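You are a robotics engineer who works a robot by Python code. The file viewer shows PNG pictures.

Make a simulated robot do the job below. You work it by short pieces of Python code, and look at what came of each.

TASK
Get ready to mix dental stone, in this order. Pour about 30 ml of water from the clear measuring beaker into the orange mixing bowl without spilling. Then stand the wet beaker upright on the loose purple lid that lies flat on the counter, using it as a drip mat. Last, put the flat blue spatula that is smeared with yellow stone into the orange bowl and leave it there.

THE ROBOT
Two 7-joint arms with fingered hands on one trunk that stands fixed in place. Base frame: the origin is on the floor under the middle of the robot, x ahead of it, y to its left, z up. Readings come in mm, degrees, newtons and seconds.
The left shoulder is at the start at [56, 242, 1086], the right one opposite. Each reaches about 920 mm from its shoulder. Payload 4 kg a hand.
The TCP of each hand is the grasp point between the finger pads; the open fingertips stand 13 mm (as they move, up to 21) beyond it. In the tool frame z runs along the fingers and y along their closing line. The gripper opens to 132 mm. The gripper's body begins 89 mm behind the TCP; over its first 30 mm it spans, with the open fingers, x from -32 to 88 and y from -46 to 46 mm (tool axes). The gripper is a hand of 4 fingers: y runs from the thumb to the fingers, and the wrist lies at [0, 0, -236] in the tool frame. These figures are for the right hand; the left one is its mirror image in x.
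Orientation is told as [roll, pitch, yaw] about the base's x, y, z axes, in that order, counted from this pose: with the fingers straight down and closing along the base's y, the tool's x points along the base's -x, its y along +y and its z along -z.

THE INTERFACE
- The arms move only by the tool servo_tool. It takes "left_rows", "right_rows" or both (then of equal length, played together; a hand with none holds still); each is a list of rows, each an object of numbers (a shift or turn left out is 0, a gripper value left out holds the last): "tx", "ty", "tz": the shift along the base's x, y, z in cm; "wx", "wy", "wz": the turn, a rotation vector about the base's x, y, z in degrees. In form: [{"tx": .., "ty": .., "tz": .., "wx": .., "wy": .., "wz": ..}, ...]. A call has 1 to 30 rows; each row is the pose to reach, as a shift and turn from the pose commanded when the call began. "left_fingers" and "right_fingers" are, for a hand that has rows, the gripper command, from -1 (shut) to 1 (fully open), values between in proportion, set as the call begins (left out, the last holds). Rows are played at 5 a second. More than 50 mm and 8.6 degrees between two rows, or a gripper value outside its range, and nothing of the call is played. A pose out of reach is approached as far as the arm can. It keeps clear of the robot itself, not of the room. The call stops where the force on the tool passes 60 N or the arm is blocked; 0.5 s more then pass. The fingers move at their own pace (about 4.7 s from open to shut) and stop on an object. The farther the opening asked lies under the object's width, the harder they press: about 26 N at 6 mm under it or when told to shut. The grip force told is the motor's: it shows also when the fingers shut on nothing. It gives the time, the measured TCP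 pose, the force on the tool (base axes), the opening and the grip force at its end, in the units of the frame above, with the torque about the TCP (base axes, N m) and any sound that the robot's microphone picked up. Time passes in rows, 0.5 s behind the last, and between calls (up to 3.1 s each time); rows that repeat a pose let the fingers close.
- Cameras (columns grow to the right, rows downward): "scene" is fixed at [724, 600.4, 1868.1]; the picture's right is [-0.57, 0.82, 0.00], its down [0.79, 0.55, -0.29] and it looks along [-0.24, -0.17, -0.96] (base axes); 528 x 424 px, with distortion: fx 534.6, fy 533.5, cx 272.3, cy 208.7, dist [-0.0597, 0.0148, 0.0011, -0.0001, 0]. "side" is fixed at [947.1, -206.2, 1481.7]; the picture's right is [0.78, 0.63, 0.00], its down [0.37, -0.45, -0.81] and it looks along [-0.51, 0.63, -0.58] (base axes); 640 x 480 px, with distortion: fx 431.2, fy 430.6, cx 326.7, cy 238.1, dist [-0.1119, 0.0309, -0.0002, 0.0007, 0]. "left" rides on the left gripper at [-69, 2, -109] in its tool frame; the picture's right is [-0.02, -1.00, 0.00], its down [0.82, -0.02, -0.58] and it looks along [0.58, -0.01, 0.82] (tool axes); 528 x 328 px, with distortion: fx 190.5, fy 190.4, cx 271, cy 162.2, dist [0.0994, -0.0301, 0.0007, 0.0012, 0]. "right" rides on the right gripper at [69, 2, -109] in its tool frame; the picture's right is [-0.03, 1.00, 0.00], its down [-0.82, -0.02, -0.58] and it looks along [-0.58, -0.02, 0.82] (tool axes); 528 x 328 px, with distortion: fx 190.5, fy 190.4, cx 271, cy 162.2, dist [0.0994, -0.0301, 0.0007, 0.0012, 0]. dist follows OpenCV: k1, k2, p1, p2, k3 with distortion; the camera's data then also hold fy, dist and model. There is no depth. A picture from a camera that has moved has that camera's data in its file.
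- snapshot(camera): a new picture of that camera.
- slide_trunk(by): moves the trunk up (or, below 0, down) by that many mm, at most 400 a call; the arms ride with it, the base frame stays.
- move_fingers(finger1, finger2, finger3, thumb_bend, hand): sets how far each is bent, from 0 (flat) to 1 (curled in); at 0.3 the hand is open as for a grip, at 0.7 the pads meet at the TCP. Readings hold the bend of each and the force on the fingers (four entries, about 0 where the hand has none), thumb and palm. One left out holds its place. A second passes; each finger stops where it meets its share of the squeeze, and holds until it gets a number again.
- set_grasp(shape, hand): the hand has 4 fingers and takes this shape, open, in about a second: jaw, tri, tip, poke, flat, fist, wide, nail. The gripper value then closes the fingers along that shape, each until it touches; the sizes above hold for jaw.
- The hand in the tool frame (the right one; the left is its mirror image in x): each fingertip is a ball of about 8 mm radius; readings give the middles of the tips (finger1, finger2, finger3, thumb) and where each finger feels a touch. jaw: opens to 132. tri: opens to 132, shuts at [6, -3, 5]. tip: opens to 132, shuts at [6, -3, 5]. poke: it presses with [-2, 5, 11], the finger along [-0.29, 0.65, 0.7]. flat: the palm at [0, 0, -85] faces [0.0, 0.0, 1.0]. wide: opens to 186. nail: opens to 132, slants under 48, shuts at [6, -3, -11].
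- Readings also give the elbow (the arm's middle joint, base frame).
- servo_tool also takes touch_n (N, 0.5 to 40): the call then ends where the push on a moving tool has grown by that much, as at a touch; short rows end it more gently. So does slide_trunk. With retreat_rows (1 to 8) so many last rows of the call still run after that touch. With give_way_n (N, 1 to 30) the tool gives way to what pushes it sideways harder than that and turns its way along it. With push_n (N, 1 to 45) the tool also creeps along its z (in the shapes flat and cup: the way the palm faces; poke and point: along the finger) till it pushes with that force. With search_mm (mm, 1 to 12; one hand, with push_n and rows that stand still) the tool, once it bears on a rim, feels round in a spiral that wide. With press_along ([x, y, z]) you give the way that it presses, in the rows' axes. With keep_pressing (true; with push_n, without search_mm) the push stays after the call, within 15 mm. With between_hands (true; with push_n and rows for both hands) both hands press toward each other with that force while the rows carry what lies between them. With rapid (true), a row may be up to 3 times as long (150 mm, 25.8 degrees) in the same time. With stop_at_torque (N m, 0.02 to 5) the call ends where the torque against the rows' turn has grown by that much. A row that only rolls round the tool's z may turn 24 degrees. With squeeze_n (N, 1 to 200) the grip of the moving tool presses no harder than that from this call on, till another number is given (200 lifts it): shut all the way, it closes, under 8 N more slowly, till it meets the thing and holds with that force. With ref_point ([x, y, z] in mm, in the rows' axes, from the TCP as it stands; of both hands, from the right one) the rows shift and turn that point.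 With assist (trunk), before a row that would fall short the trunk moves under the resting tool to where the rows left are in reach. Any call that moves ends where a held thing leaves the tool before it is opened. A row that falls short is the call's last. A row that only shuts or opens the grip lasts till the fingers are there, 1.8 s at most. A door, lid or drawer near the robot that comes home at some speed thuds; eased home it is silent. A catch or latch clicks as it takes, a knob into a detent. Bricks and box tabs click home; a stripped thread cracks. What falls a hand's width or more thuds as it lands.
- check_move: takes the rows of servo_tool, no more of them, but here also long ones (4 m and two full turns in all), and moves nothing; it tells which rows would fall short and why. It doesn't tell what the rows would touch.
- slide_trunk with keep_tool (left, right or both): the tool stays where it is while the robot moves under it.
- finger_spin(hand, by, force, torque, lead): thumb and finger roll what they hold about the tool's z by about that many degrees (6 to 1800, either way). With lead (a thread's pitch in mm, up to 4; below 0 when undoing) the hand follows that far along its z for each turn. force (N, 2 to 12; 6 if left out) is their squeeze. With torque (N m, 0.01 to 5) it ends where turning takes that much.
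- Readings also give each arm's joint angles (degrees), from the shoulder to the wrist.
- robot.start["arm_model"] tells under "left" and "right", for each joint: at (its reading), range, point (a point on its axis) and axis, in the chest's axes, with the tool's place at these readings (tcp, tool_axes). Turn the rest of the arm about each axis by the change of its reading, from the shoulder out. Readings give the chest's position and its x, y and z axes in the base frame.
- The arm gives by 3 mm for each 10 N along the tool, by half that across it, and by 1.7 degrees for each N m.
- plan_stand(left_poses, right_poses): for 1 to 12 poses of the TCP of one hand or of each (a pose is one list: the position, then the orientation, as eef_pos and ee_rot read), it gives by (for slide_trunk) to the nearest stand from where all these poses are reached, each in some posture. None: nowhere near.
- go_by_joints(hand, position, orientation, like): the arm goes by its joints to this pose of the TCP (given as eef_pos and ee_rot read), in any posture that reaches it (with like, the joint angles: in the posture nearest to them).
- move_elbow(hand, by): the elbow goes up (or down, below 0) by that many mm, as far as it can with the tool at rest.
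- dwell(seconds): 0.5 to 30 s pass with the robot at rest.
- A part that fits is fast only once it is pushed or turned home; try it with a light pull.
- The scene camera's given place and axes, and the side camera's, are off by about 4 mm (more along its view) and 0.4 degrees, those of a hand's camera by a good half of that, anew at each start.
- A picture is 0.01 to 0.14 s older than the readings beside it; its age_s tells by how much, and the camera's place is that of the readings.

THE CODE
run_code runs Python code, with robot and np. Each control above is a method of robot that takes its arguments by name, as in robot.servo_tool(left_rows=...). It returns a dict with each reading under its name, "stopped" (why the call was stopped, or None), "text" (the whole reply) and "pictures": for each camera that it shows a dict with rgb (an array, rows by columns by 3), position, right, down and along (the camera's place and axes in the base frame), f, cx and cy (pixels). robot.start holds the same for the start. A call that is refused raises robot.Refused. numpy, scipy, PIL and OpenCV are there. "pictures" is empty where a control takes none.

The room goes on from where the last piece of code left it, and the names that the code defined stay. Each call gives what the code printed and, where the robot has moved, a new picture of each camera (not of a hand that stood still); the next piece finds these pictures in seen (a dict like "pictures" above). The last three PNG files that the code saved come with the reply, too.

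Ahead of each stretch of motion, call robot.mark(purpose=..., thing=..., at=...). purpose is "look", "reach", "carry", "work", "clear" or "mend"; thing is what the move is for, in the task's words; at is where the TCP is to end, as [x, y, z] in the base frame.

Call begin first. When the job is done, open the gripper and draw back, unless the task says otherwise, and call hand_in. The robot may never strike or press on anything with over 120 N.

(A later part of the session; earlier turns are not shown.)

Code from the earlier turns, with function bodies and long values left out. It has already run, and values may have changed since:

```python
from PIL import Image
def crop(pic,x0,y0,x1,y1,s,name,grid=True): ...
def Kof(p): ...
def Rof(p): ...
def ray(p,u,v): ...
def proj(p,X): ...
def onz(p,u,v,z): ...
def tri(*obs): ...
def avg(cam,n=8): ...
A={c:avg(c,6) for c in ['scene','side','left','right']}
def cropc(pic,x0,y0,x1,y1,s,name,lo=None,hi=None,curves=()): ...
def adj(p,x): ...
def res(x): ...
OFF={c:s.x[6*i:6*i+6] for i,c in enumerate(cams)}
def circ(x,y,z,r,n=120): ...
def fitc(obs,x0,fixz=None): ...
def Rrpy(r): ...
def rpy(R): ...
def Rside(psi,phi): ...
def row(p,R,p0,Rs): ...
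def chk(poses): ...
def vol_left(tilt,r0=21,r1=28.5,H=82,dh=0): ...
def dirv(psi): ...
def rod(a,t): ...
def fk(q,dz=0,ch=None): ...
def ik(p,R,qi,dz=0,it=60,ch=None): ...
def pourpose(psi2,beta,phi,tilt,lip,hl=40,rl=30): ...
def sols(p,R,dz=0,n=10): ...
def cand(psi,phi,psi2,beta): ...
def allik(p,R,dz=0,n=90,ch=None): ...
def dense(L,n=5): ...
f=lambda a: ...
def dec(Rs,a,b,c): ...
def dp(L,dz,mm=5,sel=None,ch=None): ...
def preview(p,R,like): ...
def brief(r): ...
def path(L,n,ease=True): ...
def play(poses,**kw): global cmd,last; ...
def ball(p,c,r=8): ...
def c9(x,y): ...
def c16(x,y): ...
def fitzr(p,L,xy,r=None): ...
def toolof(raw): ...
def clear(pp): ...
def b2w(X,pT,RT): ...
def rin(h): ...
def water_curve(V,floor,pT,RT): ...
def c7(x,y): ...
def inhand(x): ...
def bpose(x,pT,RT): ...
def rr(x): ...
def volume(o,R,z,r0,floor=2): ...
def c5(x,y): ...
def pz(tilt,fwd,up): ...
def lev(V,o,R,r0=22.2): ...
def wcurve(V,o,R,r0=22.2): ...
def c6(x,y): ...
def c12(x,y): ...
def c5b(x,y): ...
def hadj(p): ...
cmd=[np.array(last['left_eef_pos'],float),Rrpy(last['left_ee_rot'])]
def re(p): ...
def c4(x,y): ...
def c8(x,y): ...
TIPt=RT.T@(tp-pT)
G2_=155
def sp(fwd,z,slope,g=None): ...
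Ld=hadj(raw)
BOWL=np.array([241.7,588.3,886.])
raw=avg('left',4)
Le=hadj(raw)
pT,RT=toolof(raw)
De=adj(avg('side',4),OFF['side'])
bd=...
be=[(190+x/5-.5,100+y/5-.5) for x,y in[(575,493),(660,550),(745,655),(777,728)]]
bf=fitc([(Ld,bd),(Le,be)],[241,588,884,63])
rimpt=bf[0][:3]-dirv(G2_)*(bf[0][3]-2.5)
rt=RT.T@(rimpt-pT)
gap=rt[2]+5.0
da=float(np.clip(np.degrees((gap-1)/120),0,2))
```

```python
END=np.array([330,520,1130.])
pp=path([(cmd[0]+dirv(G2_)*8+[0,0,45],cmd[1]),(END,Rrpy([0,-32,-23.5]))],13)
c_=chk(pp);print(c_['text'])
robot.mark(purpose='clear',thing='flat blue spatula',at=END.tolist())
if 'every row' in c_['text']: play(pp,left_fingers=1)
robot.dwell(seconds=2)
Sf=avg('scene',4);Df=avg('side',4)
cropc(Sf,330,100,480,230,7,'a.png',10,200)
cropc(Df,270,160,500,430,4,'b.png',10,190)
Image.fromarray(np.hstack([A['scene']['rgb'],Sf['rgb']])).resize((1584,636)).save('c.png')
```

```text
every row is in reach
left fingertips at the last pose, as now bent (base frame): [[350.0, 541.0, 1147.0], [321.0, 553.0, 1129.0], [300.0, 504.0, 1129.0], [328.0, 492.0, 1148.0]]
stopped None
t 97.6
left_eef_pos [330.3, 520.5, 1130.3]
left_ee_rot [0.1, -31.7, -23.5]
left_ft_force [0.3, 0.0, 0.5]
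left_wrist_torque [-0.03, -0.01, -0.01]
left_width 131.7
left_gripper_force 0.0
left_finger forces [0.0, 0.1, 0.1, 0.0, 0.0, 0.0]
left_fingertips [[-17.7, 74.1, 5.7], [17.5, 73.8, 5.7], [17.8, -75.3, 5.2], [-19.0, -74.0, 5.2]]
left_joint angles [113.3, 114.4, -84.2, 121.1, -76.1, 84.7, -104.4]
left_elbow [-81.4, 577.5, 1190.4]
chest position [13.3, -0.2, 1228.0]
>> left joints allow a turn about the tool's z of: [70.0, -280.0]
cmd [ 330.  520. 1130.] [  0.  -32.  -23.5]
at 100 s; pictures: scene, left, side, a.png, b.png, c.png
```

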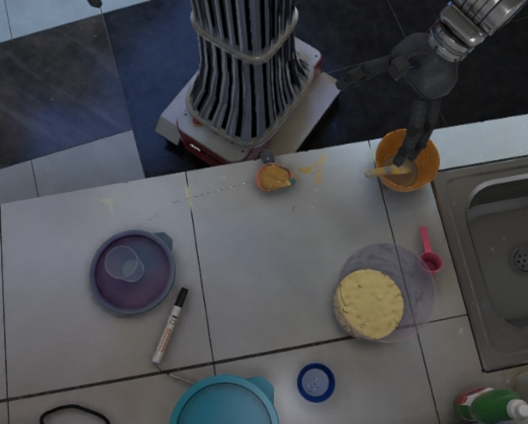

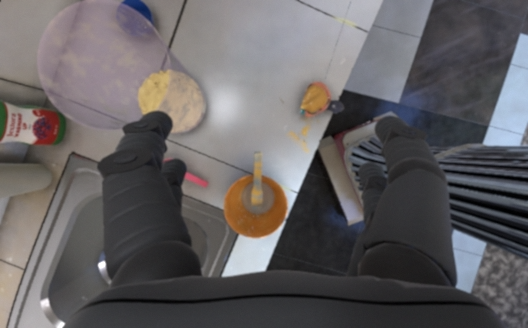

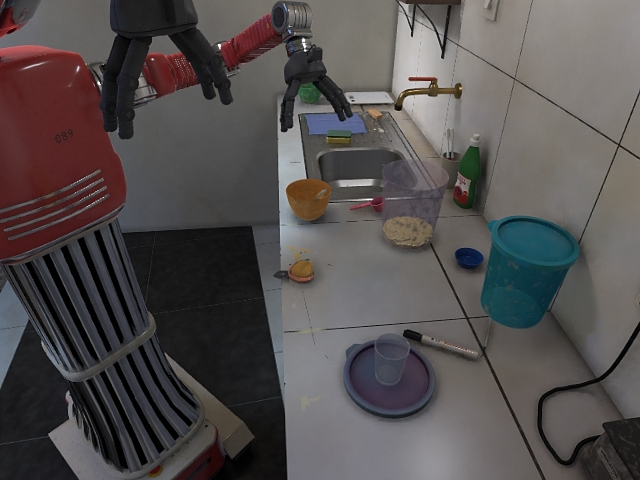

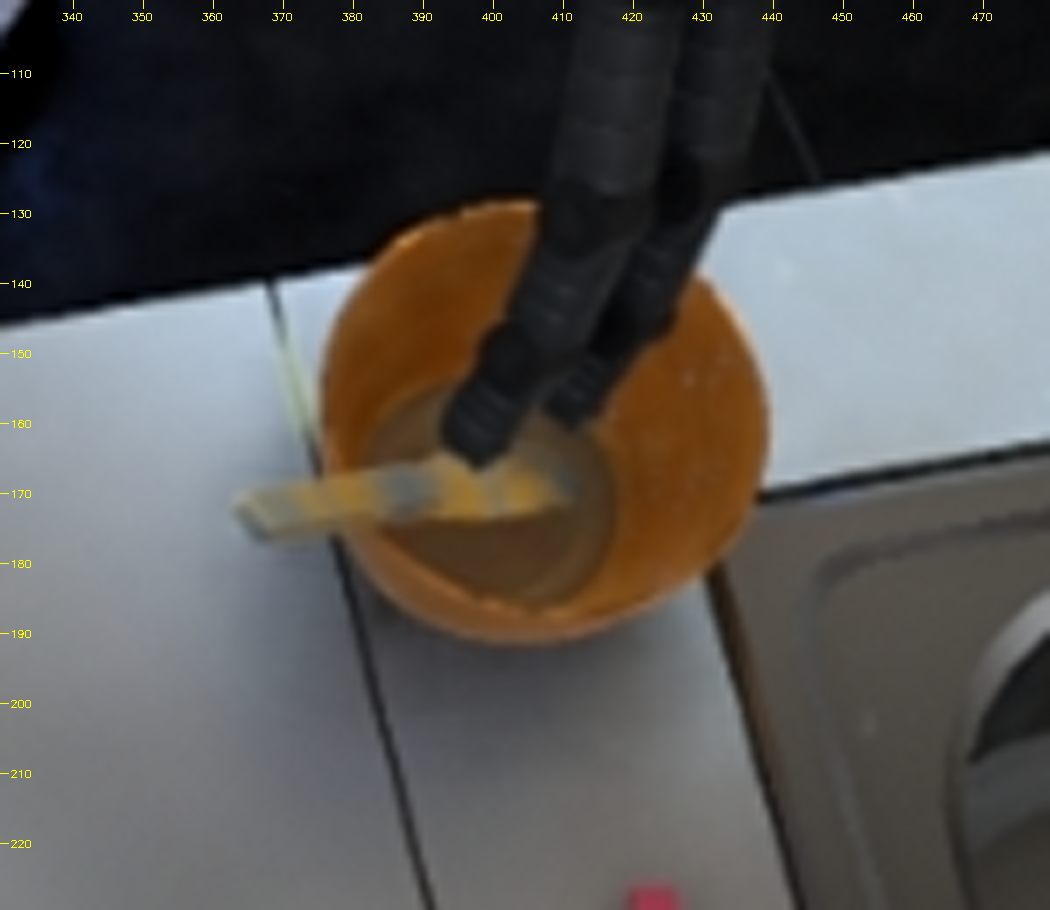

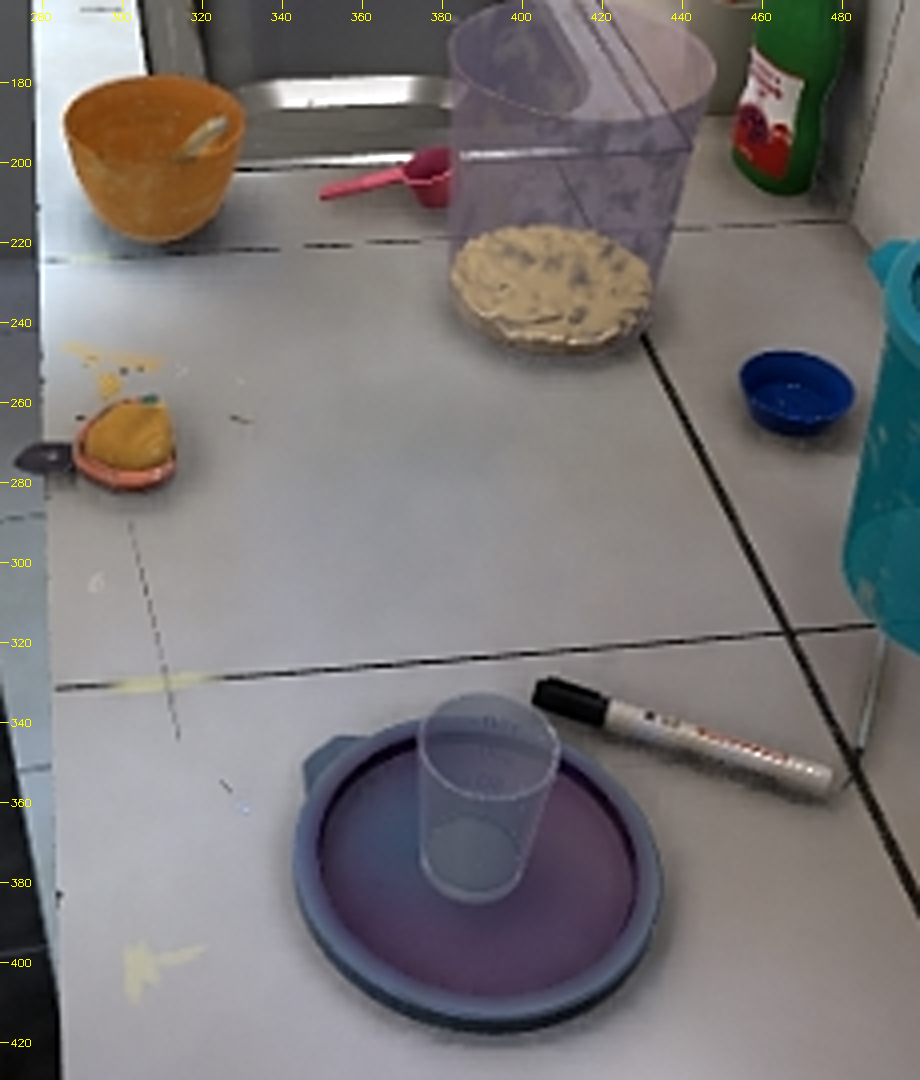

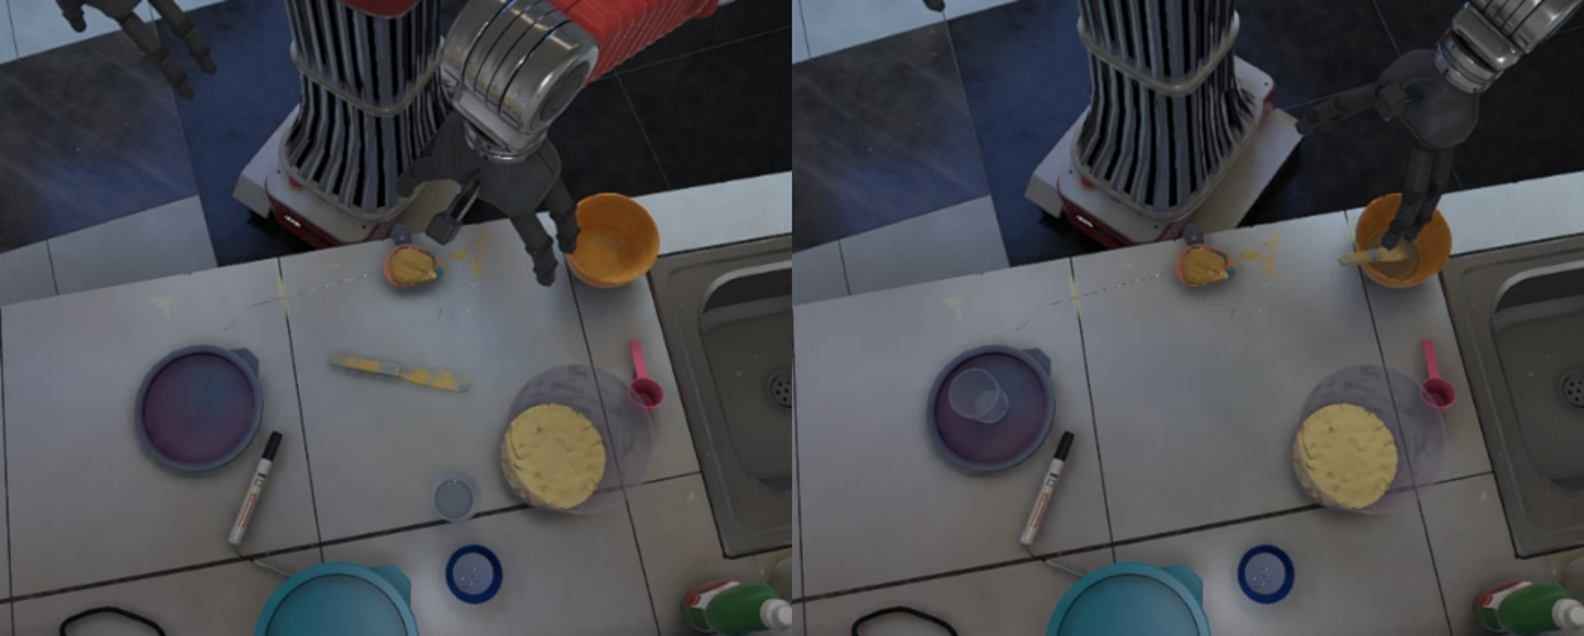

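Request:
hand_in()

```text
Handed in.
```

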